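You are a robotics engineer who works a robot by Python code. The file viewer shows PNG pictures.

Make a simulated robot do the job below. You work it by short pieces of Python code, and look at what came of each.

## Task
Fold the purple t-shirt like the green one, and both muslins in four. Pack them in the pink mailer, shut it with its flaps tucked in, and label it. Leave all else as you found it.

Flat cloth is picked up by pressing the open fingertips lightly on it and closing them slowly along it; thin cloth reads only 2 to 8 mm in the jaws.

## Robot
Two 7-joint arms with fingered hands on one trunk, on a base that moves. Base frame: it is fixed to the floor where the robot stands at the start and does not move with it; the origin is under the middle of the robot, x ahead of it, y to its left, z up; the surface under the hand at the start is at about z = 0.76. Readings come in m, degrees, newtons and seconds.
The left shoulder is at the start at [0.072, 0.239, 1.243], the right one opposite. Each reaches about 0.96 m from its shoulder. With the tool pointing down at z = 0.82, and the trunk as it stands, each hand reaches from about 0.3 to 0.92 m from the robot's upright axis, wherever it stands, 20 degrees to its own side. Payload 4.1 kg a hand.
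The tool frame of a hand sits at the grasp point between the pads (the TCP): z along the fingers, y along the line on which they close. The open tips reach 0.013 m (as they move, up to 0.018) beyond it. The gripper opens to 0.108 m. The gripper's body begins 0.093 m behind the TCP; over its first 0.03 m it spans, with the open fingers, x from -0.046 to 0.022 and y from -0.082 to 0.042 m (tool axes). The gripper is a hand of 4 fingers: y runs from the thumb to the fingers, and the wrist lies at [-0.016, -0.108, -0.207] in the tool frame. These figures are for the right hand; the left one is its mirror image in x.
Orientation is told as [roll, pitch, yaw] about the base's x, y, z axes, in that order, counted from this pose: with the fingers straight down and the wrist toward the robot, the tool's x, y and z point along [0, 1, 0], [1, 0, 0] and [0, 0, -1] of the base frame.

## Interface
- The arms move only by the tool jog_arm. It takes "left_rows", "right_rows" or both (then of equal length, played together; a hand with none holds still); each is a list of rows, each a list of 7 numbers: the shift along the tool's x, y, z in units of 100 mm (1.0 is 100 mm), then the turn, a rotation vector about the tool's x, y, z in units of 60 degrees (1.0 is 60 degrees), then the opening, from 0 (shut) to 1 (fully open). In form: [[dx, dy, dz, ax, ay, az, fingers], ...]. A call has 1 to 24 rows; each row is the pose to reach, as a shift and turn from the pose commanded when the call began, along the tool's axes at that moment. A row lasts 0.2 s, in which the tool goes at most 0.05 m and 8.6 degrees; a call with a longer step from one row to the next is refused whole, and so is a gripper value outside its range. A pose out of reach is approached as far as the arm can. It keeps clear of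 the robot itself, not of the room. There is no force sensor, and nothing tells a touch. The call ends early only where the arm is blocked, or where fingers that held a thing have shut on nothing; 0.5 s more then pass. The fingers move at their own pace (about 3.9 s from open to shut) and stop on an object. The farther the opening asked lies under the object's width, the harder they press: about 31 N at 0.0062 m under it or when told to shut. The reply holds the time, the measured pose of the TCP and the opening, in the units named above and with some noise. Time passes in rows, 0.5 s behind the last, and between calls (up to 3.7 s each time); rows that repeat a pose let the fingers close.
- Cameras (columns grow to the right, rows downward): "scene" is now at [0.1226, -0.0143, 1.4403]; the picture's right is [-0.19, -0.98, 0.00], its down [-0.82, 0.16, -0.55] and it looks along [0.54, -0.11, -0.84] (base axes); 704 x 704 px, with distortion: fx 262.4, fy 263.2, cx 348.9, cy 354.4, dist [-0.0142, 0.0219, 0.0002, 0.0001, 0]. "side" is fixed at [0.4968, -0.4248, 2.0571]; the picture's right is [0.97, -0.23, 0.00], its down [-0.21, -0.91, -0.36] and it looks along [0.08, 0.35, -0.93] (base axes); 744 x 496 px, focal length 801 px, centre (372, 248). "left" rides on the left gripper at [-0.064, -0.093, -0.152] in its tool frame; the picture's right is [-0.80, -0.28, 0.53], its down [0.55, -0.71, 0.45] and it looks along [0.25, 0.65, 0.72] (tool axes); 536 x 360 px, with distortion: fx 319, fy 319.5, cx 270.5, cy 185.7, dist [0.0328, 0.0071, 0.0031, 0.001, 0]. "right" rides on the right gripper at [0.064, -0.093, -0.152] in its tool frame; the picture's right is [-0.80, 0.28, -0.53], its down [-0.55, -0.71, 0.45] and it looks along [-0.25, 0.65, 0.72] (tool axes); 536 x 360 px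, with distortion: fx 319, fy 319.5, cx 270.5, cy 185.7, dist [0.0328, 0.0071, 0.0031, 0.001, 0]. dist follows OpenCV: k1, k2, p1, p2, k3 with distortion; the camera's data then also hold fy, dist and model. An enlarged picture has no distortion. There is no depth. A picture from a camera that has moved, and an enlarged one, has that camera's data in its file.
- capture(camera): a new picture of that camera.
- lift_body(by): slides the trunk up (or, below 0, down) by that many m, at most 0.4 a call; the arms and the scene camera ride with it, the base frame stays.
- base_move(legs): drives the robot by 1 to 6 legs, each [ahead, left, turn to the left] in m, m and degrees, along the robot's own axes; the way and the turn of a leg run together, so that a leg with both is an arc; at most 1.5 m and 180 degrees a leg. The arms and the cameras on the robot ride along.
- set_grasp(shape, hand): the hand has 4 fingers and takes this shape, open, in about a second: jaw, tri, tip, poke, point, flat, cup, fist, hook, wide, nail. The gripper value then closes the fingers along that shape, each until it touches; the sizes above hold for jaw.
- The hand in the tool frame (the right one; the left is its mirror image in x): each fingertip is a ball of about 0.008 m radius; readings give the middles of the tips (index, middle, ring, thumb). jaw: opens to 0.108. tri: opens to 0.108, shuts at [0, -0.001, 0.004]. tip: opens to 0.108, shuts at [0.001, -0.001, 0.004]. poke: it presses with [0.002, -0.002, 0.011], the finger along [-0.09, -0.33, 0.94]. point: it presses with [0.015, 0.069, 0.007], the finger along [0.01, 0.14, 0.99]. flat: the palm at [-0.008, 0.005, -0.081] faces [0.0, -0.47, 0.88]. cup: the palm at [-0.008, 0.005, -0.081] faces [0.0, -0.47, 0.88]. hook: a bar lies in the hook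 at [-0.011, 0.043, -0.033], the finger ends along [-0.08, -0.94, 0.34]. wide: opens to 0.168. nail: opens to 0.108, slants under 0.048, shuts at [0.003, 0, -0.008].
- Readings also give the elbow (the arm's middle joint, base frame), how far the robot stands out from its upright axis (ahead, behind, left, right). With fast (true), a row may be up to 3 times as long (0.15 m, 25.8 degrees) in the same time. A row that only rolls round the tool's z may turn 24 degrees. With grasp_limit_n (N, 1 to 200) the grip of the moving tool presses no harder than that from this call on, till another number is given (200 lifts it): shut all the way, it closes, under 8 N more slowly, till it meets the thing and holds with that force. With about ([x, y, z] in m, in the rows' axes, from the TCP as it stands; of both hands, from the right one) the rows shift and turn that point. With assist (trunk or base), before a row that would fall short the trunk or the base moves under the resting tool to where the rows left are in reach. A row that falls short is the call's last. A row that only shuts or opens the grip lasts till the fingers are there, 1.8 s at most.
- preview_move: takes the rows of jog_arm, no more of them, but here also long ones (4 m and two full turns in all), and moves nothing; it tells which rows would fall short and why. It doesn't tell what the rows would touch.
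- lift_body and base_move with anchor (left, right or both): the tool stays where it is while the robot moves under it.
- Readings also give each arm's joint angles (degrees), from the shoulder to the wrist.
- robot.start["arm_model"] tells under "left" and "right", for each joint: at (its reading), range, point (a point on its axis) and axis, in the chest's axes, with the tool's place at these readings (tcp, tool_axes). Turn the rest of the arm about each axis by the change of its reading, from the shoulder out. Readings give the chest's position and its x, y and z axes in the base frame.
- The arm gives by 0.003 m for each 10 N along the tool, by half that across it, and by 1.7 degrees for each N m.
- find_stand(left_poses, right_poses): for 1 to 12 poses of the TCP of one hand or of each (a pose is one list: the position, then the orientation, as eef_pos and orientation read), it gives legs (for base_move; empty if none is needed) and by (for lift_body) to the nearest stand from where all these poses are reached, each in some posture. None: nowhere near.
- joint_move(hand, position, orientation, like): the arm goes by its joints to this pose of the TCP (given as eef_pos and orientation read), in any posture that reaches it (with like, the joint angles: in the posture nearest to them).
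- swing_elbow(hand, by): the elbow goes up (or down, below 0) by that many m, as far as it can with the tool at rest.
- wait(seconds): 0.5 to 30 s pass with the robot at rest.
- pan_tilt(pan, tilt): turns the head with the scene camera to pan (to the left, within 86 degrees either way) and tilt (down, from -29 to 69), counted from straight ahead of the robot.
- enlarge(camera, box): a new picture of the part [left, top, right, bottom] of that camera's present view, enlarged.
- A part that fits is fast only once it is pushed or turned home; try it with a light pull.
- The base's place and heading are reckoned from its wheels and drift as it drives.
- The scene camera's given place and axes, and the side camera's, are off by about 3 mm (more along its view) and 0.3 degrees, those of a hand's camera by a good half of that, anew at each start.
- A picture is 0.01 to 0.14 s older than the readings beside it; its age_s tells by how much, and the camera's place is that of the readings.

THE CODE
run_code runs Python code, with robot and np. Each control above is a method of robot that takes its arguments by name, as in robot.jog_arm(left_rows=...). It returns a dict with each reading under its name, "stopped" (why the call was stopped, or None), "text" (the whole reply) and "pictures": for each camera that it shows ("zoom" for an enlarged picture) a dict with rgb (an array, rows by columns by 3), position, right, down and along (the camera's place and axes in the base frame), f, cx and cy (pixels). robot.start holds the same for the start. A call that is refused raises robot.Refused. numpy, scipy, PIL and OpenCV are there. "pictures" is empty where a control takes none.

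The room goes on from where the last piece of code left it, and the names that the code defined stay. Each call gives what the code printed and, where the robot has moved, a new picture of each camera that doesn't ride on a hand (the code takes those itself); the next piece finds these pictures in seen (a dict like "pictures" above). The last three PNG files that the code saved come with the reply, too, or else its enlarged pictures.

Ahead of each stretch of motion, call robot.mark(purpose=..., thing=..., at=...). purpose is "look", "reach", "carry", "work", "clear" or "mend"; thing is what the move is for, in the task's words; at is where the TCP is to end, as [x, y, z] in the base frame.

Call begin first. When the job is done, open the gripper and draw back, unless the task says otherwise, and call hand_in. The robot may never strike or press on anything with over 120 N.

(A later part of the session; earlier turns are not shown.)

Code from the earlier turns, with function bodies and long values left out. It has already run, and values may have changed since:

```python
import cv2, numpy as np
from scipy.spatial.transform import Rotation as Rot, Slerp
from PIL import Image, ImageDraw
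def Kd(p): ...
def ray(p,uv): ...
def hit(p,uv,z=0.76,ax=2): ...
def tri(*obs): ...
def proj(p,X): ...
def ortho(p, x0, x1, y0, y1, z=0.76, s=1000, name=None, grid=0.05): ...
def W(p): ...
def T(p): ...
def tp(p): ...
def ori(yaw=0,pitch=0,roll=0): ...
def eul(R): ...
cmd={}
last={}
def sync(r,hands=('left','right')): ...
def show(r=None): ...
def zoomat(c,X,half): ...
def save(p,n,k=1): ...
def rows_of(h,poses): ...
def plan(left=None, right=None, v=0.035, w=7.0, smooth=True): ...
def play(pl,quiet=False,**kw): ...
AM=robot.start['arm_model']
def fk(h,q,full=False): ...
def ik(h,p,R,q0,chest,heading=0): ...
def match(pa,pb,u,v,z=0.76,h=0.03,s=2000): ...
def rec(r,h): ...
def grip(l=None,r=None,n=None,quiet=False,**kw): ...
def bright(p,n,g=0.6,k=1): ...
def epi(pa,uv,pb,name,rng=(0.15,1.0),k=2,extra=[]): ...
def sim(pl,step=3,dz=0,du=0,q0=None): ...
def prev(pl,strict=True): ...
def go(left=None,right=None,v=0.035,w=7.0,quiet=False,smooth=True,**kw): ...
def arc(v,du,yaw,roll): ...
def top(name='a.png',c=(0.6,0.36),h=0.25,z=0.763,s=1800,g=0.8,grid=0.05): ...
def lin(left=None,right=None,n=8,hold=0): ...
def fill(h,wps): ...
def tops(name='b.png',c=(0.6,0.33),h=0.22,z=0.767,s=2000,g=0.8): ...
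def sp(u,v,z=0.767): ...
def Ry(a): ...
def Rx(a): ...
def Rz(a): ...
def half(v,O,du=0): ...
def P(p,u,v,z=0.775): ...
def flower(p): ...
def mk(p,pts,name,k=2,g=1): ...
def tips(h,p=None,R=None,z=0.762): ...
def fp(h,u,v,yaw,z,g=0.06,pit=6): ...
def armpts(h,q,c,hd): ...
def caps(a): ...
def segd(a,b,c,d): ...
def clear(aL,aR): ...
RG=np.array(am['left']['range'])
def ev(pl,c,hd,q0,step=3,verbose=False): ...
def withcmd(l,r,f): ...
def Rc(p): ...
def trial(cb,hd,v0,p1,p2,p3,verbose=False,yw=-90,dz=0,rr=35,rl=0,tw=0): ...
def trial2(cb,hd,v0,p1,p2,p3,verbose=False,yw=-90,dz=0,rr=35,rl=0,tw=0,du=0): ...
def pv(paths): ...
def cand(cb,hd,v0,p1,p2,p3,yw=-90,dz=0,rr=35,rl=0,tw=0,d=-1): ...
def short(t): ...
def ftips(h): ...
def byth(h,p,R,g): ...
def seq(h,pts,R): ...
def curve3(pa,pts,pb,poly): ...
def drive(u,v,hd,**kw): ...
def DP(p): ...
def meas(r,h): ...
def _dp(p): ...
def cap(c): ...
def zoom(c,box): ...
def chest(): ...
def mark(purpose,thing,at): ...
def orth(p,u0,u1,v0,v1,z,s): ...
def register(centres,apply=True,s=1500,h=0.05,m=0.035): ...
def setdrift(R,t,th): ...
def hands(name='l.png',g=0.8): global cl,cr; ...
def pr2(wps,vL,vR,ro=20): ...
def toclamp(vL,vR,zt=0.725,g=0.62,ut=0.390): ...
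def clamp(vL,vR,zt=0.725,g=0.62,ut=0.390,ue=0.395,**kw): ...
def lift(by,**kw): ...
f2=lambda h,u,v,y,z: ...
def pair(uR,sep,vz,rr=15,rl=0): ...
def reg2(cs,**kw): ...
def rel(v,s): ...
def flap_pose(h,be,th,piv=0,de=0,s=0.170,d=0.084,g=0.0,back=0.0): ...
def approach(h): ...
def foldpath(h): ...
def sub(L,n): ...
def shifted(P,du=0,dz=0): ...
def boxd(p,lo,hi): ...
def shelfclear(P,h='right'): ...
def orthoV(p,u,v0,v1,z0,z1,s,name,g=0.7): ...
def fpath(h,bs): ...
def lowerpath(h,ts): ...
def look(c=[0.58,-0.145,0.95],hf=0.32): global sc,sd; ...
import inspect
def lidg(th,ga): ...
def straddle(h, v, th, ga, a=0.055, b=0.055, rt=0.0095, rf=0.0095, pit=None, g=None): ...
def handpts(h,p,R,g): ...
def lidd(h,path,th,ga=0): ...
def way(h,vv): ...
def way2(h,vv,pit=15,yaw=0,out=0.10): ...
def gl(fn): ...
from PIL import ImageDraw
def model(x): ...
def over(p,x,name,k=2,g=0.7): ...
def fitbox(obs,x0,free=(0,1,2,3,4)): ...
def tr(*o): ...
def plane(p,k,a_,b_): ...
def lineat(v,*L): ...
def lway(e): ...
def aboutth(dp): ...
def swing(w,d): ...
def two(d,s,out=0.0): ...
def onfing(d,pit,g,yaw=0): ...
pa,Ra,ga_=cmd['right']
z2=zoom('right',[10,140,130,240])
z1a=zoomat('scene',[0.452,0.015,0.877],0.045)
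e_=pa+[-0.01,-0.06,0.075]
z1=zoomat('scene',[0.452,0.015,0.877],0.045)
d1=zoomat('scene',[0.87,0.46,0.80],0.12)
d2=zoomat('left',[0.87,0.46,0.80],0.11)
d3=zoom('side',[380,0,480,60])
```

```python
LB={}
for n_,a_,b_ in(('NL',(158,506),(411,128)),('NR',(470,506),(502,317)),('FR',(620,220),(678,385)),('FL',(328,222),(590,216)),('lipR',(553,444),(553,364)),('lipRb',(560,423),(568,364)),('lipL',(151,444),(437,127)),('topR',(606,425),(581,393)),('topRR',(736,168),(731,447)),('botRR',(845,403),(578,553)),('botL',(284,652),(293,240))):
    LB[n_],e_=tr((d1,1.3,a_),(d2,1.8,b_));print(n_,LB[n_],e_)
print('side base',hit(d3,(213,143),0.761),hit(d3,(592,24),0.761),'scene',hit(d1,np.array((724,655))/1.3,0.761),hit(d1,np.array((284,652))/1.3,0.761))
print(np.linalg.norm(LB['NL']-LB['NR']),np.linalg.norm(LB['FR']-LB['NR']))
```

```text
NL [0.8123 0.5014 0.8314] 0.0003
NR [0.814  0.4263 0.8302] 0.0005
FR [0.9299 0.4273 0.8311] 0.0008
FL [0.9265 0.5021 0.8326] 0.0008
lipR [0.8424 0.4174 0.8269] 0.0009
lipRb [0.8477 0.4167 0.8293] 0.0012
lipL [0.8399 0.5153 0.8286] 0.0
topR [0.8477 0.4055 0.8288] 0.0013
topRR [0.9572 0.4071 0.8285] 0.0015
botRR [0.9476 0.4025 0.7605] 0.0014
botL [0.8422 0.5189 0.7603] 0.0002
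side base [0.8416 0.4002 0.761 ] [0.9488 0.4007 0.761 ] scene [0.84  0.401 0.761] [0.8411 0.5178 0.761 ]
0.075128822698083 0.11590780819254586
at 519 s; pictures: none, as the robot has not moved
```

```python
c,hd=chest()
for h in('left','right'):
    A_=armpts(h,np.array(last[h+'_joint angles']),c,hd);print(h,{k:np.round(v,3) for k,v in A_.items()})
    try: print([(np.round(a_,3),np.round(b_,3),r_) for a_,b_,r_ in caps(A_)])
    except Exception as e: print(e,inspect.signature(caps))
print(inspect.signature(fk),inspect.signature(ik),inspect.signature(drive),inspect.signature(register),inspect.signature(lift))
print(AM['left'].keys() if isinstance(AM['left'],dict) else type(AM['left']))
print(robot.start['arm_model']['left'])
sc=cap('scene');sd=cap('side');bright(sc,'a.png',0.7,1.5);bright(sd,'b.png',0.7,2)
```

```text
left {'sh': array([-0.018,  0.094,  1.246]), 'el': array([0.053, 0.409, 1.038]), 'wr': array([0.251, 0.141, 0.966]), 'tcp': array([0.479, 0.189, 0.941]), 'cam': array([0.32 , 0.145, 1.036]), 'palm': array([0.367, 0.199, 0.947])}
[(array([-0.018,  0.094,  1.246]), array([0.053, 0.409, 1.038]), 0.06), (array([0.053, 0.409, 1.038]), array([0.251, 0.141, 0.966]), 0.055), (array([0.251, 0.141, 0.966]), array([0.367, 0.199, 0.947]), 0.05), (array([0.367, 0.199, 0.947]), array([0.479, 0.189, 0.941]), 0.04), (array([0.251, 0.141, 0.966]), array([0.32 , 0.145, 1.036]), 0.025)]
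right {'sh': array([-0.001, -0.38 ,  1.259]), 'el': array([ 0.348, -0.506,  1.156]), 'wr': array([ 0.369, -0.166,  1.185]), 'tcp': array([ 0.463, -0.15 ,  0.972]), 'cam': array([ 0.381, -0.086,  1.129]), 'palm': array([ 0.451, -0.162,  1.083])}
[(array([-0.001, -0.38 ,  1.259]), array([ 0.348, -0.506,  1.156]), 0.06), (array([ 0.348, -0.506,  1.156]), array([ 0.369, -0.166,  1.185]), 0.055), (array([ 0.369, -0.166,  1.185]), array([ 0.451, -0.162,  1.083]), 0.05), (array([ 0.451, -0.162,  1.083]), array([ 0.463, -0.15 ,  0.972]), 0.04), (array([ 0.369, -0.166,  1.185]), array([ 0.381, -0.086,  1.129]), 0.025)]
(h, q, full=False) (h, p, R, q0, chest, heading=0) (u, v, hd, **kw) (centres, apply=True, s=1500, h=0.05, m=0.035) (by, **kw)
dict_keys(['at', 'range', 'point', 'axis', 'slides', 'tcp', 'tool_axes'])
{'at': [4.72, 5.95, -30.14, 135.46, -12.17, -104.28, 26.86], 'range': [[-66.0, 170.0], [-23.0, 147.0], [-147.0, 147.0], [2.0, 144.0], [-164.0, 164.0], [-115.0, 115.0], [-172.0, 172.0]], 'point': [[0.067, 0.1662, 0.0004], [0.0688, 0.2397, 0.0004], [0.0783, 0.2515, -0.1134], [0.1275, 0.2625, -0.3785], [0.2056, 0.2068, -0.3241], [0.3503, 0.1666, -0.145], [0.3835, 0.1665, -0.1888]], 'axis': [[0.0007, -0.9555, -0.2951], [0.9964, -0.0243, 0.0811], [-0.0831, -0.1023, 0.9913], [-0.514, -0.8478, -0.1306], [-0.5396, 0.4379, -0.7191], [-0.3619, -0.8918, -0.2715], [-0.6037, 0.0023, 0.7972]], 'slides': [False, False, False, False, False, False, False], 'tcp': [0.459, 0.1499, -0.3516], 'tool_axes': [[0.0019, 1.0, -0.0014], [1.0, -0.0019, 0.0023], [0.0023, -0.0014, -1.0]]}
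at 519 s; pictures: a.png, b.png
```

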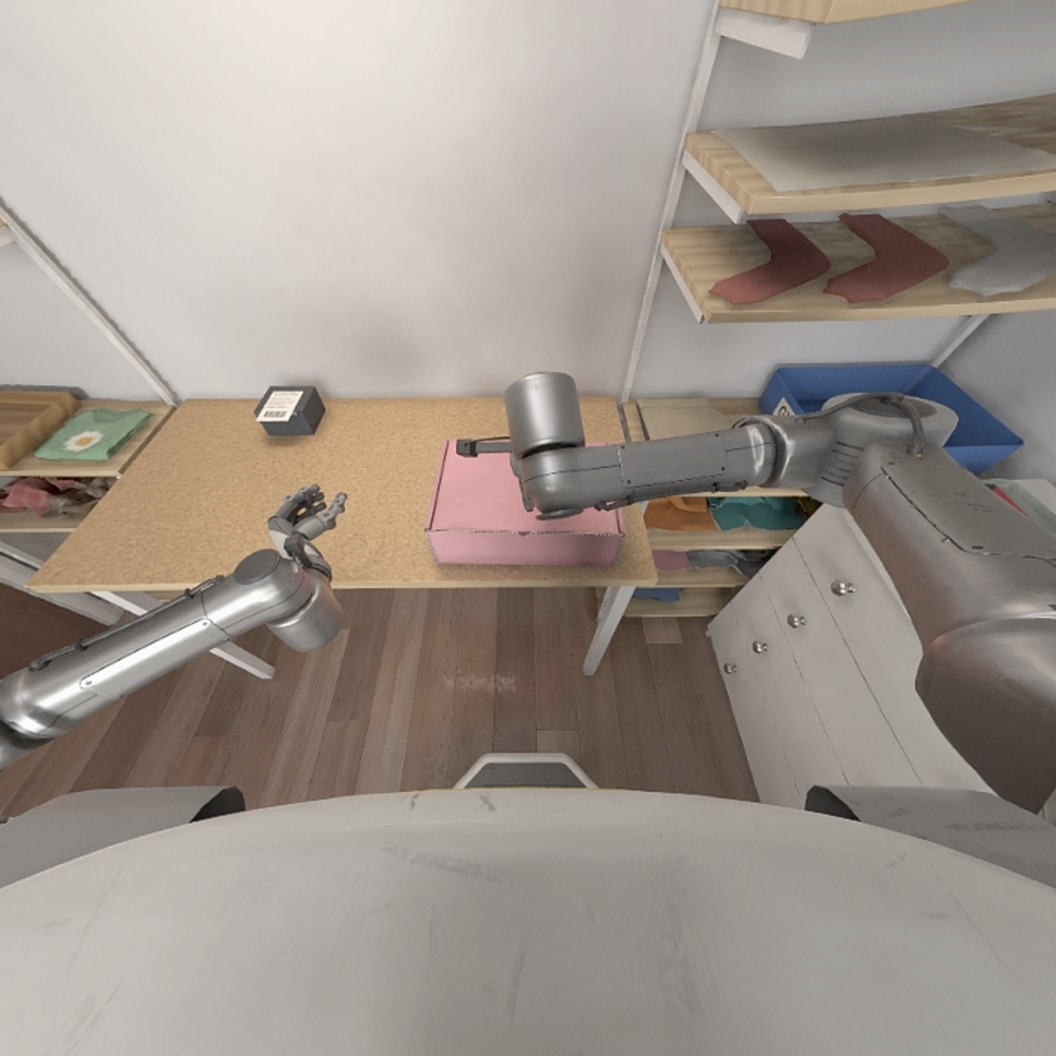

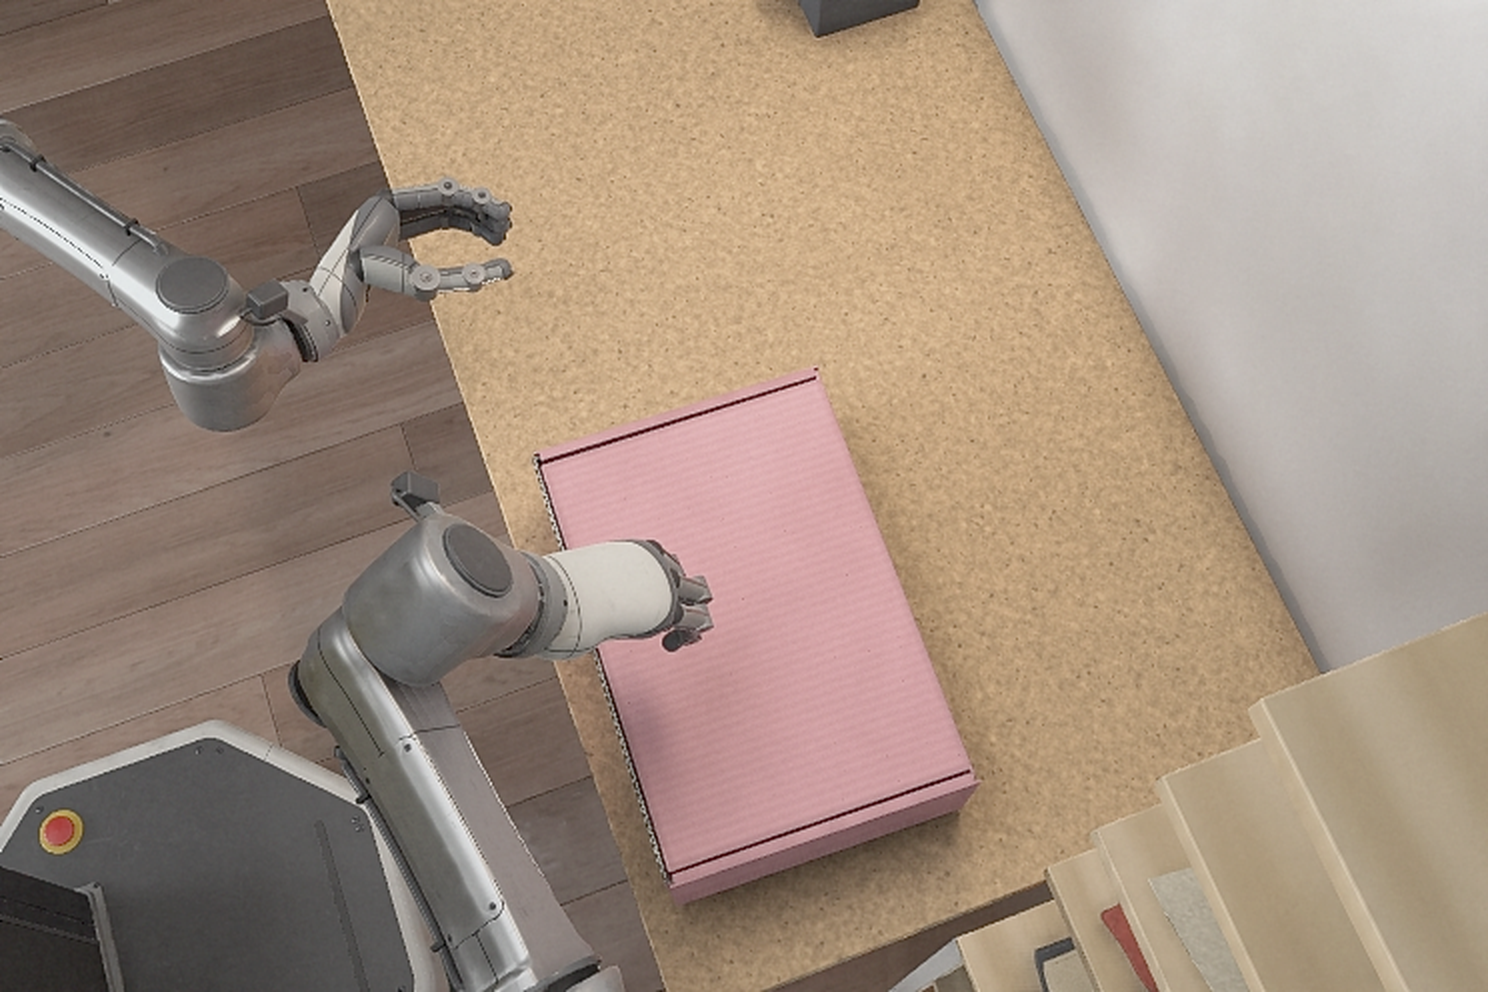

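```python
def chain(h,q,c,hd):
    m=robot.start['arm_model'][h];Rt=np.eye(3);tt=np.zeros(3);Ps=[];As=[]
    for i in range(7):
        p_=Rt@np.array(m['point'][i])+tt;a_=Rt@np.array(m['axis'][i]);Ps.append(p_);As.append(a_)
        Q=Rot.from_rotvec(a_/np.linalg.norm(a_)*np.radians(q[i]-m['at'][i])).as_matrix();Rt=Q@Rt;tt=Q@(tt-p_)+p_
    Z=Rot.from_euler('z',hd,degrees=True).as_matrix()
    return np.array(Ps)@Z.T+c,np.array(As)@Z.T,Z@(Rt@np.array(m['tcp'])+tt)+c
for h,o_ in(('right',[((541,379),(476,561)),((558,514),(303,690))]),('left',[((256,566),(192,283))])):
    Ps,As,t_=chain(h,last[h+'_joint angles'],c,hd)
    for a_,b_ in o_:
        X,e_=tr((sc,1.5,a_),(sd,2,b_));d_=X-Ps[5];print(h,X,e_,'along J6',round(d_@As[5],3),'off',round(np.linalg.norm(d_-(d_@As[5])*As[5]),3))
    print('   J5 offset',round((Ps[4]-Ps[5])@As[5],3),t_.round(3))
I=Image.fromarray(sd['rgb']).resize((1488,992),Image.LANCZOS);d=ImageDraw.Draw(I)
def cyls(h,q,c,hd):
    Ps,As,t_=chain(h,q,c,hd);s=np.sign((Ps[4]-Ps[5])@As[5]);a=As[5]*s;w=Ps[5]
    return [(w-0.048*a,w+0.035*a,0.041),(w+0.035*a,w+0.102*a,0.036),(w+0.065*a,Ps[4],0.04),(w,w-0.075*As[6],0.036),(Ps[4],Ps[3],0.05)]
def cylpts(L):
    o=[]
    for A,B,r in L:
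        e=(B-A)/np.linalg.norm(B-A);u=np.cross(e,[0.3,0.5,0.8]);u/=np.linalg.norm(u);v=np.cross(e,u);t=np.linspace(0,2*np.pi,24)[:,None]
        for s in(0,0.5,1):o.append(A+(B-A)*s+r*(np.cos(t)*u+np.sin(t)*v))
    return o
for h in('left','right'):
    for ring in cylpts(cyls(h,last[h+'_joint angles'],c,hd)): d.line([tuple((q_+0.5)*2) for q_ in proj(sd,ring)],fill=(0,255,0))
I.save('b.png')
```

```text
right [ 0.3977 -0.1645  1.2117] 0.0013 along J6 0.038 off 0.008
right [ 0.2766 -0.1803  1.1431] 0.001 along J6 -0.101 off 0.015
   J5 offset -0.065 [ 0.463 -0.15   0.972]
left [0.2636 0.1535 1.067 ] 0.0007 along J6 0.103 off 0.002
   J5 offset 0.065 [0.479 0.189 0.941]
at 519 s; pictures: b.png
```

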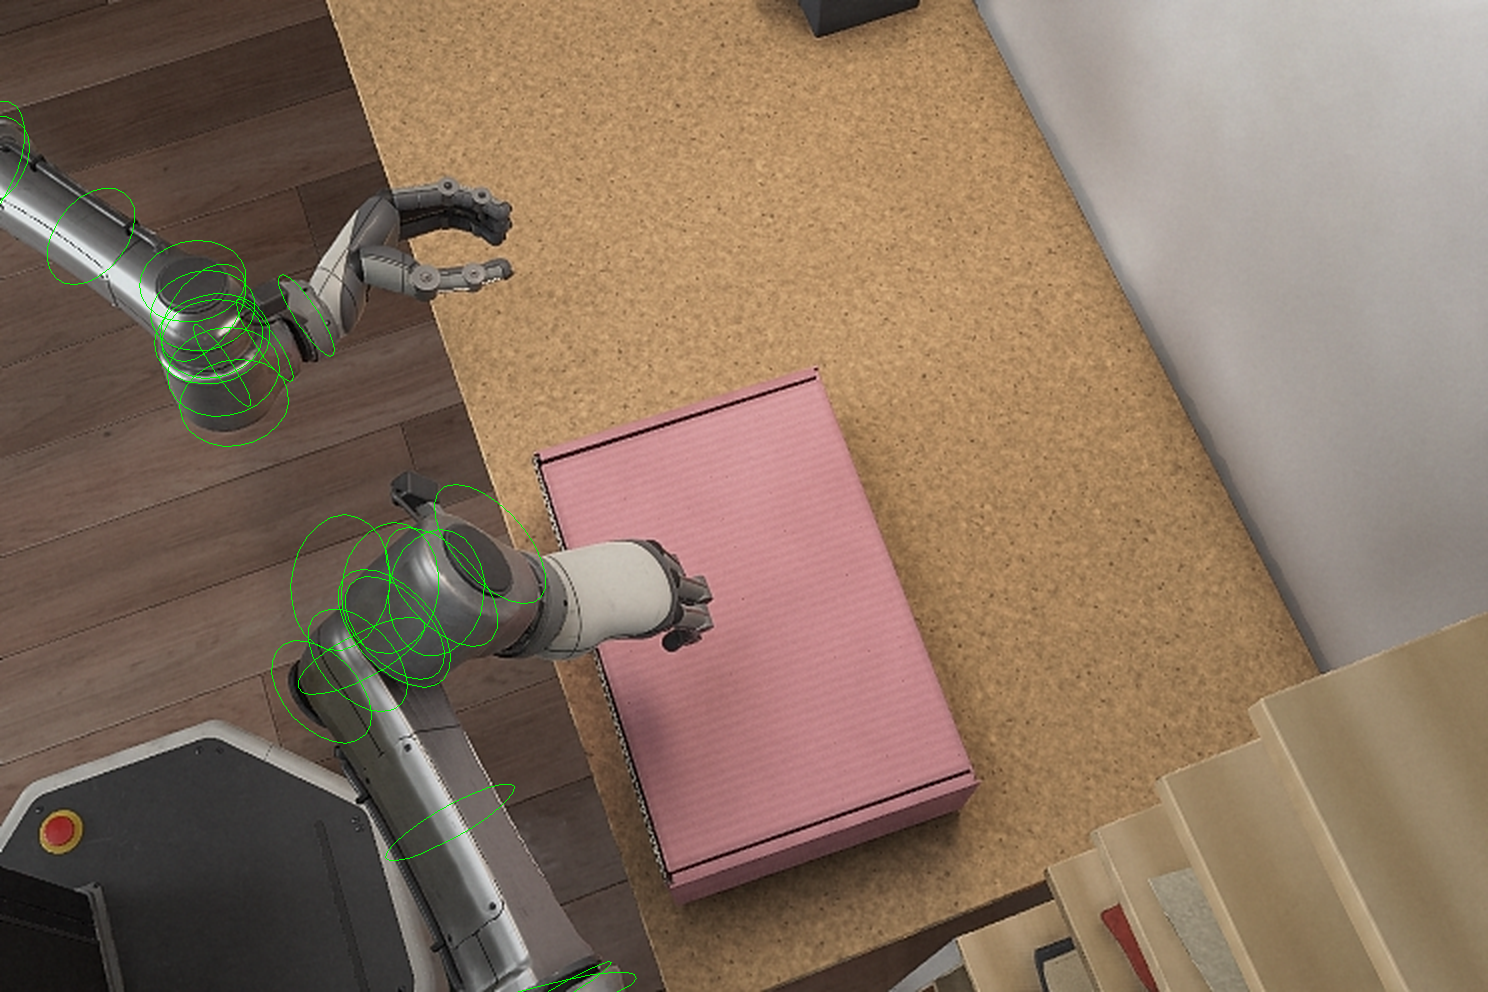

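```python
def lowclear(h,q,c,hd,p,R):
    X=np.vstack(cylpts(cyls(h,q,c,hd)));sx=1 if h=='right' else -1
    cam=p+np.array([[sx*(0.064+i*0.016),-0.093+j*0.016,-0.152+k*0.016] for i in(-1,1) for j in(-1,1) for k in(-1,1)])@R.T
    def dist(X):
        dt=np.hypot(np.maximum(0,0.406-X[:,0]),np.maximum(0,X[:,2]-0.761));dt=np.where((X[:,0]>0.406)&(X[:,2]<0.761),X[:,2]-0.761,dt)
        e=np.maximum(np.array([0.44,-0.335,0.76])-X,X-np.array([0.695,0.033,0.88]));db=np.where(e.max(1)<0,e.max(1),np.linalg.norm(np.maximum(e,0),axis=1))
        return min(dt.min(),db.min())
    return dist(X),dist(cam)
rng=np.random.default_rng(0)
def sols(h,p,R,c,hd,n=24):
    out=[]
    for i in range(n):
        q0=np.array([rng.uniform(10,90),rng.uniform(0,70),rng.uniform(-100,0),rng.uniform(30,120),rng.uniform(-150,150),rng.uniform(-100,100),rng.uniform(-150,150)])
        q,e=ik(h,p,R,q0,c,hd)
        if e<1: out.append((q,lowclear(h,q,c,hd,p,R),np.min(np.minimum(q-RG[:,0],RG[:,1]-q)),chain(h,q,c,hd)[0][3]))
    return sorted(out,key=lambda o:(o[0][5]>0,o[0][2]))
for cc in([0.0,0.05,1.245],):
  for nm,p_,R_ in(('pinch',[0.822,0.4635,0.83],ori(0,-58)),('lay',[0.53,-0.15,0.91],ori(-2,-58))):
    print(cc,nm)
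    for q,lc,mg,el in sols('left',np.array(p_),R_,np.array(cc),0): print('  ',q.round(),np.round(lc,3),round(mg),el.round(2))
```

```text
[0.0, 0.05, 1.245] pinch
   [  61.   42. -133.   41.  -46.  -61. -171.] [0.039 0.049] 1 [0.39 0.48 1.11]
   [  33.   39.  -33.   40. -134.  -29. -171.] [0.039 0.049] 1 [0.3  0.49 1.01]
   [  33.   39.  -33.   40. -134.  -29. -171.] [0.039 0.049] 1 [0.3  0.49 1.01]
   [  33.   39.  -33.   40. -134.  -29. -171.] [0.039 0.049] 1 [0.3  0.49 1.01]
   [  31.   38.  -27.   41. -140.  -27. -169.] [0.037 0.049] 3 [0.29 0.49 1.  ]
   [  28.   34.  -12.   46. -163.  -22. -159.] [0.031 0.049] 1 [0.28 0.48 0.98]
   [  25.   24.    8.   58.  143.  -14. -122.] [0.025 0.049] 21 [0.27 0.44 0.95]
   [  57.   46. -104.   62.  128.   59.  -21.] [0.031 0.049] 36 [0.38 0.5  1.12]
   [ 42.  47. -70.  64. 111.  44. -33.] [0.027 0.049] 53 [0.32 0.52 1.06]
   [ 35.  44. -53.  64. 102.  35. -37.] [0.025 0.049] 62 [0.3  0.51 1.03]
   [ 27.  34. -27.  64.  82.  20. -38.] [0.025 0.049] 57 [0.27 0.48 0.97]
   [ 26.  31. -21.  64.  74.  17. -35.] [0.026 0.049] 54 [0.27 0.46 0.96]
   [ 25.  28. -16.  62.  62.  15. -29.] [0.028 0.049] 51 [0.26 0.44 0.95]
   [ 25.  24. -11.  59.  44.  14. -16.] [0.034 0.049] 47 [0.26 0.42 0.94]
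   [ 25.  22.  -9.  58.  36.  14. -10.] [0.038 0.049] 45 [0.27 0.42 0.94]
   [26. 19. -5. 54. 18. 16.  3.] [0.044 0.049] 42 [0.27 0.4  0.93]
   [26. 18. -3. 52. 12. 17.  8.] [0.038 0.049] 41 [0.27 0.39 0.93]
   [26. 17.  0. 51.  5. 18. 12.] [0.03  0.049] 40 [0.28 0.39 0.93]
   [ 28.  13.  10.  46. -18.  22.  26.] [0.01  0.049] 36 [0.29 0.36 0.93]
   [ 29.  11.  16.  43. -28.  24.  31.] [0.004 0.049] 34 [0.29 0.35 0.94]
   [ 30.  11.  19.  43. -31.  25.  32.] [0.002 0.049] 34 [0.29 0.35 0.94]
   [ 30.  11.  19.  43. -32.  25.  32.] [0.002 0.049] 34 [0.29 0.35 0.94]
[0.0, 0.05, 1.245] lay
   [  59.   -4. -108.   80.  -30. -109.  116.] [0.067 0.077] 6 [0.38 0.18 1.03]
   [  53.   -3. -102.   79.  -39. -104.  110.] [0.067 0.077] 11 [0.36 0.2  1.  ]
   [  52.   -3. -101.   79.  -40. -103.  109.] [0.067 0.077] 12 [0.35 0.2  1.  ]
   [  48.   -3.  -97.   78.  -45. -100.  106.] [0.067 0.077] 15 [0.34 0.2  0.98]
   [ 46.  -3. -95.  77. -48. -98. 105.] [0.067 0.077] 17 [0.33 0.2  0.97]
   [ 42.  -4. -91.  77. -53. -95. 102.] [0.067 0.077] 19 [0.31 0.21 0.96]
   [ 31.  -6. -79.  75. -67. -84.  96.] [0.067 0.077] 17 [0.26 0.2  0.92]
   [ 23.  -9. -70.  74. -78. -74.  93.] [0.067 0.077] 14 [0.21 0.19 0.9 ]
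   [ 21.  -9. -69.  74. -79. -73.  93.] [0.067 0.077] 14 [0.21 0.19 0.9 ]
   [ 21.  -9. -69.  74. -80. -72.  93.] [0.067 0.077] 14 [0.21 0.19 0.9 ]
   [ 15. -12. -63.  74. -87. -66.  92.] [0.067 0.077] 11 [0.17 0.18 0.89]
   [ 14. -12. -62.  74. -88. -64.  92.] [0.067 0.077] 11 [0.17 0.18 0.89]
   [  8. -16. -54.  74. -98. -56.  92.] [0.067 0.077] 7 [0.13 0.16 0.89]
   [  99.  -22. -122.   80. -155.  111.  -37.] [0.067 0.077] 1 [0.37 0.02 1.22]
   [  99.  -22. -122.   80. -155.  111.  -37.] [0.067 0.077] 1 [0.37 0.02 1.22]
   [  99.  -22. -122.   80. -155.  111.  -37.] [0.067 0.077] 1 [0.37 0.02 1.22]
   [ 51.  -2. -85.  96. 133. 104. -94.] [0.067 0.077] 11 [0.36 0.2  1.  ]
   [  26.   -5.  -68.   98.  112.   79. -109.] [0.067 0.077] 18 [0.24 0.21 0.91]
   [  26.   -5.  -68.   98.  111.   79. -109.] [0.067 0.077] 18 [0.24 0.21 0.91]
   [  23.   -6.  -66.   98.  109.   76. -110.] [0.067 0.077] 17 [0.22 0.21 0.9 ]
   [  20.   -7.  -64.   98.  107.   73. -111.] [0.067 0.077] 16 [0.21 0.2  0.9 ]
   [  20.   -8.  -64.   98.  107.   73. -111.] [0.067 0.077] 15 [0.2 0.2 0.9]
   [  -5.  -22.  -49.   98.   87.   42. -115.] [0.067 0.077] 1 [0.06 0.12 0.9 ]
at 519 s; pictures: none, as the robot has not moved
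```

```python
def rpress(u,v,z,yaw=65,g=0.06,pit=6): return fp('right',u,v,yaw,z,g,pit)
for cc,hd_ in(([0.02,0.0,1.245],0),([0.03,-0.03,1.245],0),([0.0,0.03,1.245],0),([0.04,-0.02,1.245],-8),([0.0,-0.02,1.245],8),([0.0,0.05,1.245],-8)):
    cc=np.array(cc);q=np.array(last['left_joint angles'],float)
    Z=Rot.from_euler('z',hd_,degrees=True).as_matrix();c0=chest()[0]
    a0=(cc+Z@(cmd['left'][0]-c0),Z@cmd['left'][1])
    keys=[a0,(np.array([0.76,0.4635,0.84]),ori(0,-58)),(np.array([0.824,0.4635,0.83]),ori(0,-58)),(np.array([0.72,0.44,0.93]),ori(0,-58)),(np.array([0.55,0.05,0.97]),ori(0,-58)),(np.array([0.545,-0.15,0.905]),ori(-2,-60))]
    print(cc,hd_)
    for A,B in zip(keys[:-1],keys[1:]):
        sl=Slerp([0,1],Rot.from_matrix([A[1],B[1]]));we=0;lo=1
        for t in np.linspace(0,1,7)[1:]:
            p_=A[0]+(B[0]-A[0])*t;R_=sl(t).as_matrix();q,e_=ik('left',p_,R_,q,cc,hd_);we=max(we,e_);lo=min(lo,min(lowclear('left',q,cc,hd_,p_,R_)))
        print('   ',q.round(),round(we,1),round(lo,3),chain('left',q,cc,hd_)[0][3].round(2))
```

```text
[0.02  0.    1.245] 0
    [ 31.  59. -63.  81. 110.  45. -36.] 0.0 0.036 [0.27 0.54 1.08]
    [ 38.  50. -64.  63. 103.  41. -27.] 0.0 0.029 [0.32 0.49 1.06]
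    [ 32.  72. -62. 104. 126.  49. -50.] 0.0 0.043 [0.24 0.58 1.15]
    [  34.   34.  -70.  136.  128.   93. -106.] 0.0 0.072 [0.32 0.41 0.98]
    [  36.    5.  -78.  104.  118.   92. -102.] 0.0 0.049 [0.32 0.22 0.93]
[ 0.03  -0.03   1.245] 0
    [ 29.  61. -62.  80. 106.  45. -31.] 0.0 0.037 [0.27 0.52 1.08]
    [ 36.  51. -64.  61.  99.  41. -21.] 0.0 0.031 [0.32 0.47 1.06]
    [ 30.  75. -61. 103. 123.  48. -46.] 0.0 0.045 [0.24 0.56 1.16]
    [  31.   39.  -69.  139.  128.   92. -105.] 0.0 0.072 [0.31 0.41 0.99]
    [  33.    9.  -78.  110.  116.   92. -104.] 0.0 0.049 [0.32 0.22 0.93]
[0.    0.03  1.245] 0
    [ 34.  56. -64.  80. 113.  45. -40.] 0.0 0.035 [0.27 0.55 1.07]
    [ 40.  47. -65.  61. 105.  41. -30.] 0.0 0.028 [0.32 0.5  1.05]
    [ 36.  69. -63. 103. 130.  50. -54.] 0.0 0.042 [0.24 0.6  1.14]
    [  38.   30.  -71.  131.  131.   95. -105.] 0.0 0.072 [0.32 0.41 0.99]
    [ 40.   1. -78.  97. 121.  92. -99.] 0.0 0.049 [0.32 0.22 0.95]
[ 0.04  -0.02   1.245] -8
    [ 19.  69. -58.  87. 110.  52. -32.] 0.0 0.037 [0.29 0.53 1.1 ]
    [ 26.  61. -59.  72. 105.  46. -26.] 0.0 0.029 [0.33 0.5  1.08]
    [ 17.  83. -56. 109. 123.  56. -42.] 0.0 0.044 [0.27 0.57 1.19]
    [  -9.   20.  -33.  143.  125.   54. -129.] 0.0 0.072 [0.12 0.32 0.88]
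    [  -3.   -3.  -51.  114.   95.   55. -115.] 0.0 0.049 [0.13 0.16 0.86]
[ 0.    -0.02   1.245] 8
    [ 41.  48. -68.  67. 103.  40. -28.] 0.0 0.038 [0.25 0.49 1.06]
    [ 49.  32. -75.  36.  89.  40.  -6.] 0.0 0.037 [0.32 0.4  1.05]
    [ 45.  62. -70.  93. 125.  43. -48.] 0.0 0.048 [0.22 0.55 1.14]
    [ 44.  32. -76. 130. 135.  91. -99.] 0.0 0.072 [0.3  0.41 1.02]
    [ 43.   2. -82. 100. 125.  90. -97.] 0.0 0.049 [0.3  0.21 0.96]
[0.    0.05  1.245] -8
    [ 26.  64. -60.  87. 117.  52. -41.] 0.0 0.034 [0.29 0.57 1.09]
    [ 32.  56. -61.  71. 112.  45. -35.] 0.0 0.026 [0.33 0.53 1.07]
    [ 26.  76. -59. 108. 130.  57. -53.] 0.0 0.041 [0.27 0.61 1.16]
    [  33.   33.  -68.  134.  127.   98. -108.] 0.0 0.072 [0.35 0.41 0.98]
    [  37.    4.  -74.   99.  119.   95. -101.] 0.0 0.049 [0.34 0.22 0.94]
at 519 s; pictures: none, as the robot has not moved
```

```python
mark('reach','label',cmd['left'][0]+[0.112,0.126,0])
drive(0.025,-0.02,0)
show();print(chest())
print(register([(0.92,0.29),(0.85,0.25),(0.78,0.2),(0.93,0.2)],apply=False))
```

```text
None (array([ 0.0237, -0.0218,  1.2452]), np.float64(0.03024206624014747))
left p [0.5909 0.3123 0.9372] rpy [-81.3   6.   74.8] err_mm [0. 0. 0.] w 0.0315 q [8.7, 58.7, -37.2, 131.2, 150.7, 77.6, -4.9]
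right p [ 0.5767 -0.027   0.9686] rpy [-0.2  4.1 -0.1] err_mm [0. 0. 0.] w 0.0546 q [67.6, 35.2, -75.6, 124.3, 39.8, -96.6, 98.8]
(array([ 0.0237, -0.0218,  1.2452]), np.float64(0.03024206624014747))
(0.92, 0.29) 0.98 [-0.0017 -0.001 ]
(0.85, 0.25) 0.97 [-0.0017 -0.001 ]
(0.78, 0.2) 0.97 [-0.0023 -0.0003]
(0.93, 0.2) 0.98 [-0.0023 -0.001 ]
th -0.3 shift [-0.002  -0.0008]
None
at 521 s; pictures: scene, side, 1270_zoom.png, 1272_zoom.png, 1274_zoom.png
```

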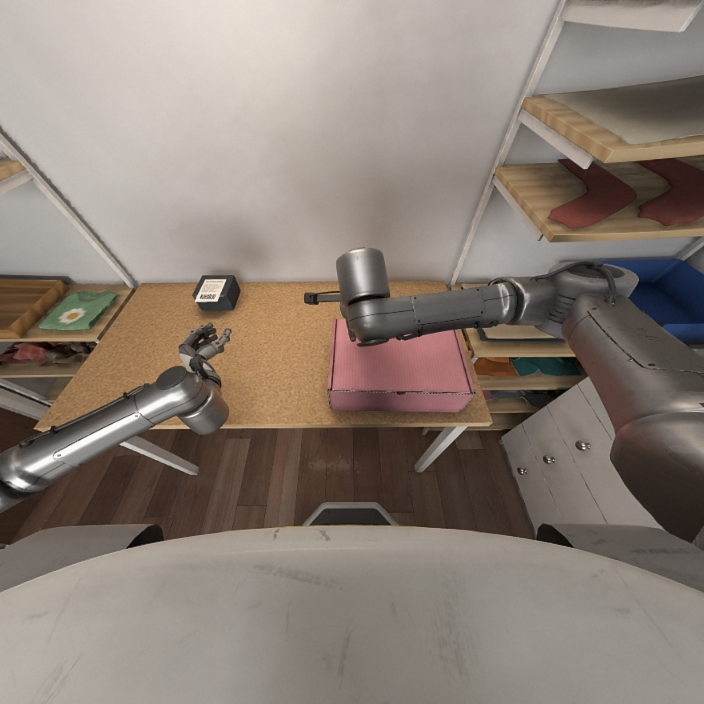

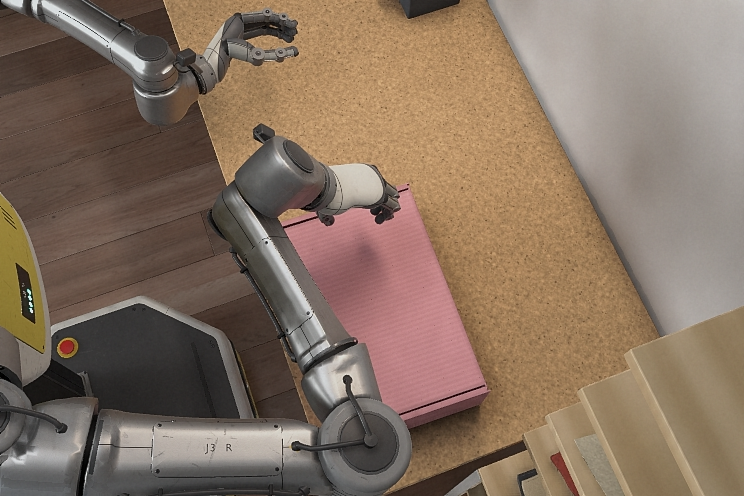

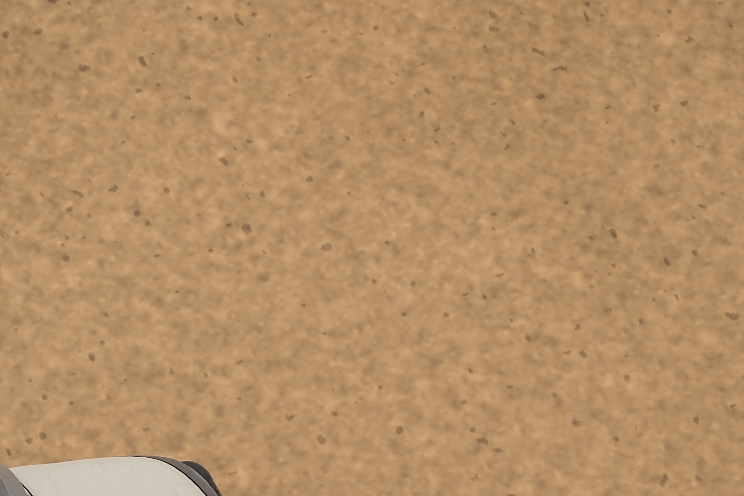

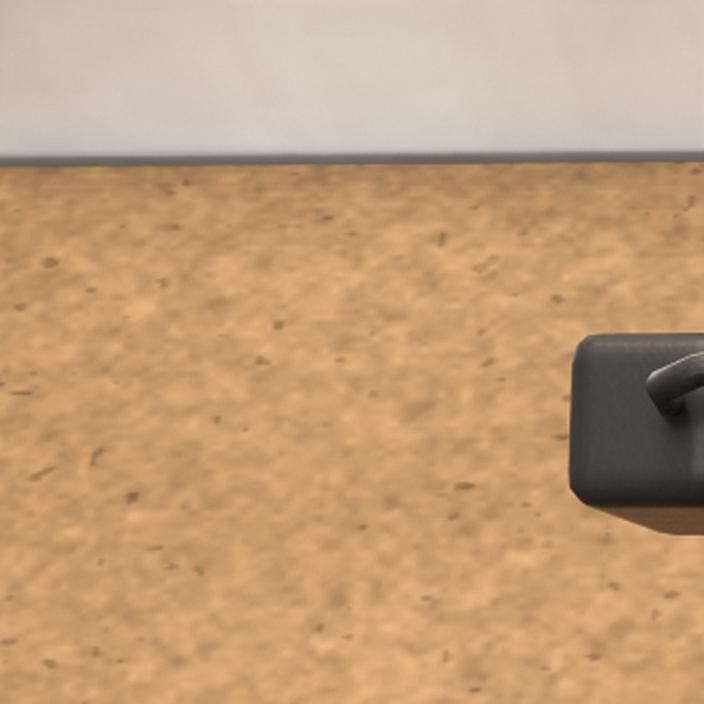

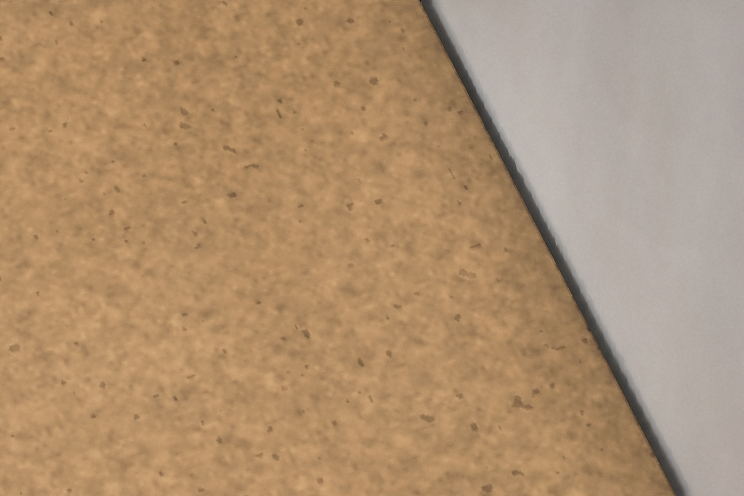

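```python
RL=ori(0.5,-60);pre=np.array([0.772,0.4635,0.842])
pa,Ra,ga_=cmd['left'];sl=Slerp([0,1],Rot.from_matrix([Ra,RL]))
pl=plan(left=[(np.array([0.70,0.42,0.895]),sl(0.65).as_matrix(),0.33),(pre,RL,0.33)],v=0.03,w=7.5)
c,hd=chest();q=np.array(last['left_joint angles'],float);lo=[]
for p_,R_,g_ in pl['left']:
    q,e_=ik('left',p_,R_,q,c,hd);lo.append(min(lowclear('left',q,c,hd,p_,R_)))
print(np.round(lo,3),q.round());t_=pv(pl);print(short(t_))
if 'fall short' not in t_ and min(lo)>0.025:
    mark('reach','label',pre)
    play(pl)
    print(lowclear('left',last['left_joint angles'],*chest(),cmd['left'][0],cmd['left'][1]))
    d1=zoomat('scene',[0.84,0.46,0.83],0.10);bright(d1,'a.png',0.7,1.3)
    d2=cap('left');bright(d2,'b.png',0.7,2)
```

```text
[0.145 0.139 0.131 0.121 0.112 0.102 0.093 0.085 0.078 0.068 0.057 0.047
 0.039 0.033 0.031] [ 31.  57. -62.  76. 105.  46. -30.]
every row is in reach
left p [0.7722 0.4633 0.8417] rpy [ -0.4 -60.1   0.8] err_mm [ 0.2 -0.2 -0.3] w 0.0342 q [29.9, 57.7, -60.3, 76.9, 104.0, 45.3, -30.9]
right p [ 0.5767 -0.0269  0.9684] rpy [-0.2  4.1 -0.1] err_mm [ 0.   0.1 -0.2] w 0.0546 q [67.6, 35.2, -75.6, 124.4, 39.8, -96.6, 98.8]
(np.float64(0.03380384414592019), np.float64(0.0546032309874962))
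at 525 s; pictures: scene, side, a.png, b.png
```

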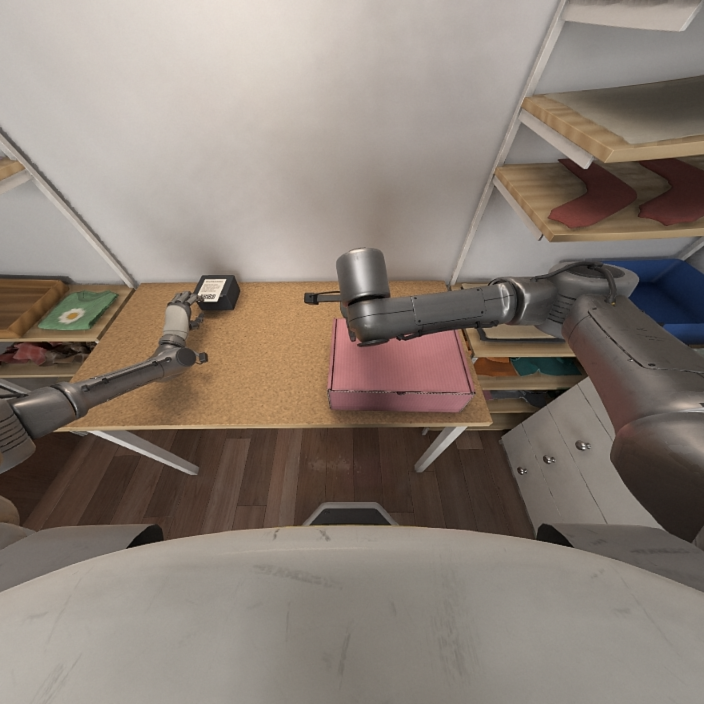

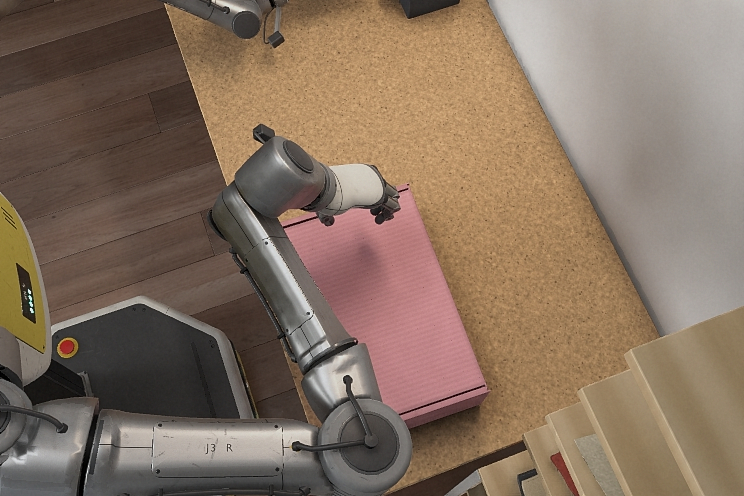

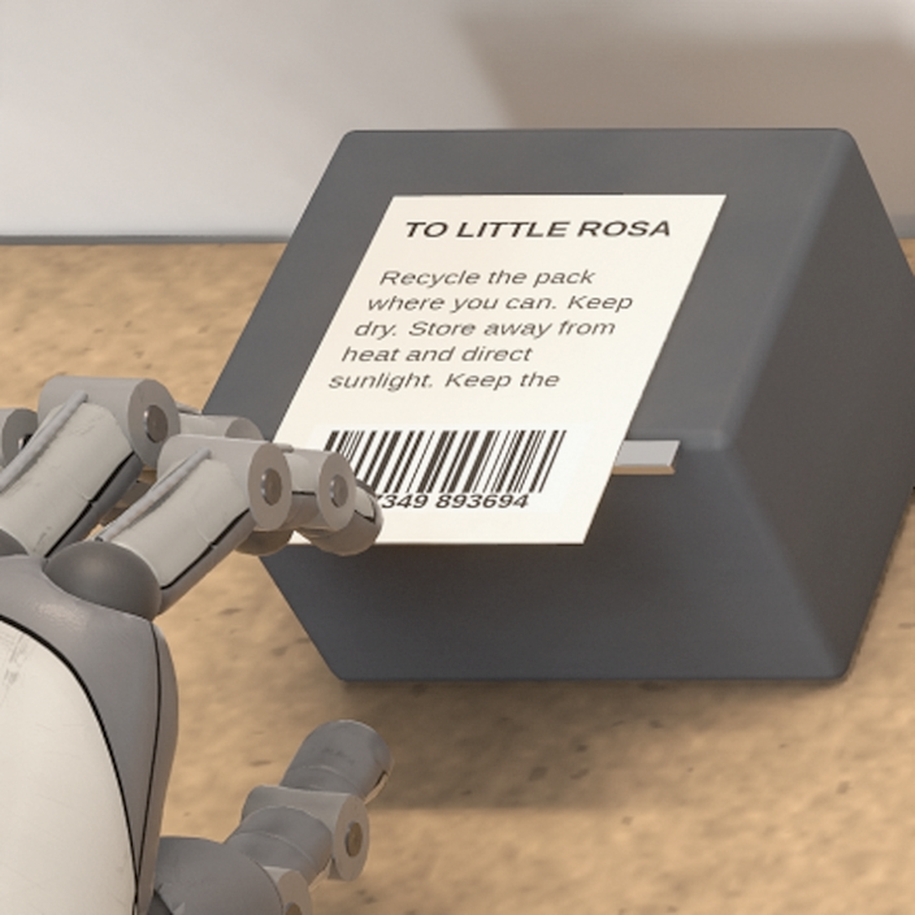

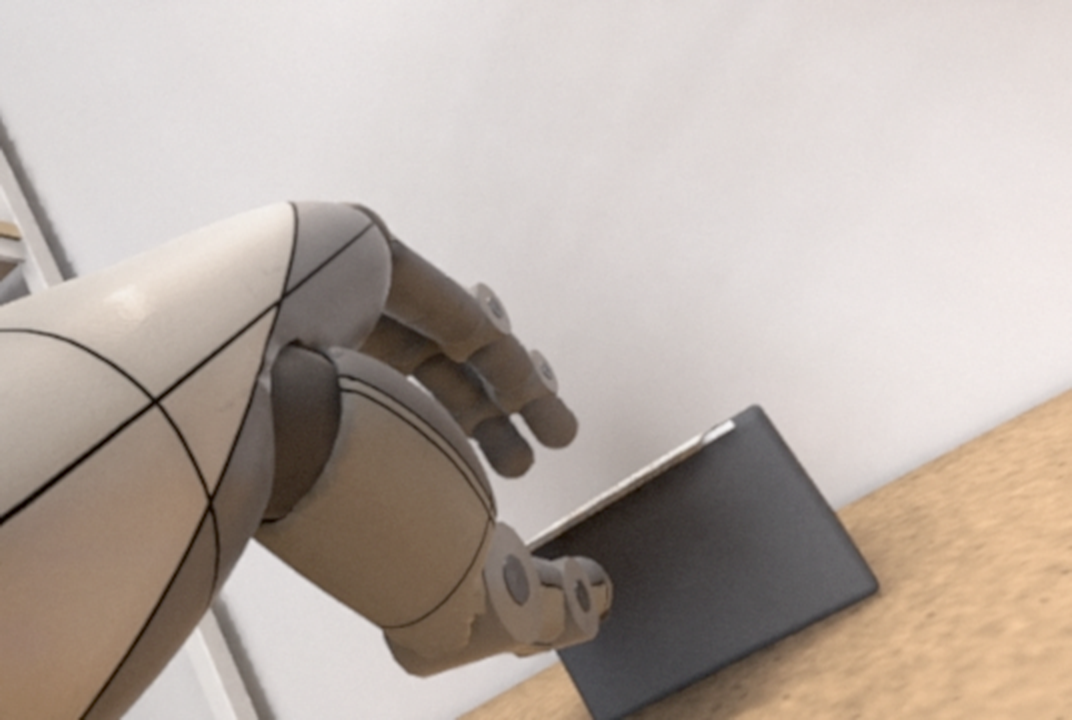

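```python
d3=zoom('left',[250,180,400,300]);bright(d3,'b.png',0.7,1.8)
print(d3['position'],ftips('left'))
print('thumb/index in scene',(proj(d1,ftips('left'))+0.5)*1.3)
print('in left',(proj(d3,ftips('left'))+0.5)*1.8)
for n_,a_ in(('NR',(583,543)),('FR',(727,195)),('FL',(393,196)),('lipR',(672,466))): print(n_,hit(d1,np.array(a_)/1.3-0.5,0.8305).round(4))
```

```text
[0.5954 0.3976 0.8374] [[0.7881 0.4545 0.8617]
 [0.7883 0.472  0.8624]
 [0.784  0.4899 0.8644]
 [0.7618 0.4655 0.8174]]
thumb/index in scene [[342.2047 514.2366]
 [255.6031 510.9084]
 [156.037  517.9174]
 [344.4903 759.3455]]
in left [[237.4081 176.0839]
 [117.6403 247.8541]
 [-20.5336 313.2793]
 [298.1862 629.0825]]
NR [0.8135 0.4252 0.8305]
FR [0.9298 0.4262 0.8305]
FL [0.9293 0.5033 0.8305]
lipR [0.8378 0.413  0.8305]
at 525 s; pictures: b.png
```

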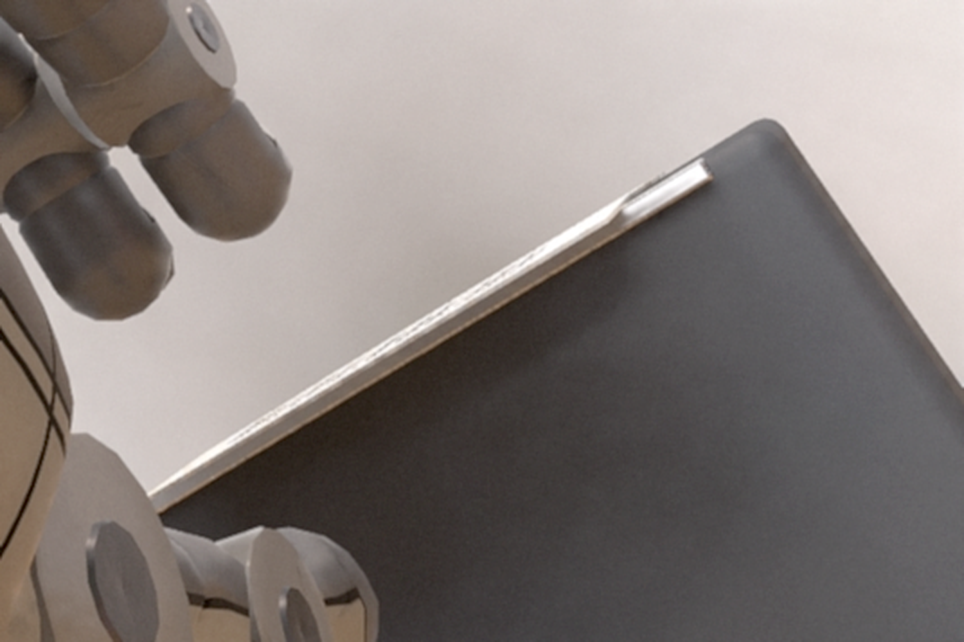

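```python
NR,e_=tr((d1,1.3,(583,543)),(d3,1.8,(608,221)));print(NR,e_)
print('edge',lineat(0.464,(d1,1.3,(300,544),(583,543)),(d3,1.8,(150,494),(608,221))))
print('lip',tr((d1,1.3,(672,473)),(d3,1.8,(715,180))),tr((d1,1.3,(672,466)),(d3,1.8,(704,165))))
```

```text
[0.8092 0.423  0.8348] 0.0007
edge (array([0.8078, 0.8355]), array([0., 0.]))
lip (array([0.8339, 0.4116, 0.8321]), np.float64(0.0003)) (array([0.834 , 0.4113, 0.8342]), np.float64(0.0008))
at 525 s; pictures: none, as the robot has not moved
```

```python
PN=np.array([0.8222,0.4615,0.8355])-0.0035*RL[:,2]
pa=cmd['left'][0]
lp=[(pa+(PN-pa)*t,RL,g_) for t,g_ in((0.35,0.32),(0.72,0.3),(0.93,0.27),(1,0.22))]+[(PN+[0,0,z_],RL,g_) for z_,g_ in((0,0.17),(0,0.12),(0,0.07),(0.0005,0.02),(0.001,0),(0.0015,0),(0.0015,0))]
t_=pv({'left':lp});print(short(t_))
if 'fall short' not in t_:
    mark('reach','label',PN)
    play({'left':lp},grasp_limit_n=8)
    print(last['left_fingertips'])
    d1=zoomat('scene',[0.85,0.46,0.83],0.10);bright(d1,'a.png',0.7,1.3)
    d3=zoom('left',[220,160,430,330]);bright(d3,'b.png',0.7,1.8)
```

```text
every row is in reach
left p [0.8199 0.4618 0.8386] rpy [ -0.2 -60.2   0.6] err_mm [ 0.7  0.4 -0.2] w 0.0039 q [35.7, 51.6, -62.4, 64.4, 99.8, 42.7, -24.4]
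right p [ 0.5768 -0.027   0.9684] rpy [-0.2  4.1 -0.1] err_mm [ 0.1 -0.  -0.2] w 0.0546 q [67.6, 35.2, -75.5, 124.4, 39.9, -96.7, 98.8]
[[-0.0075, 0.0085, 0.0032], [0.0099, 0.0076, 0.0044], [0.027, 0.0061, 0.0014], [-0.0009, -0.0065, 0.0017]]
at 529 s; pictures: scene, side, a.png, b.png
```

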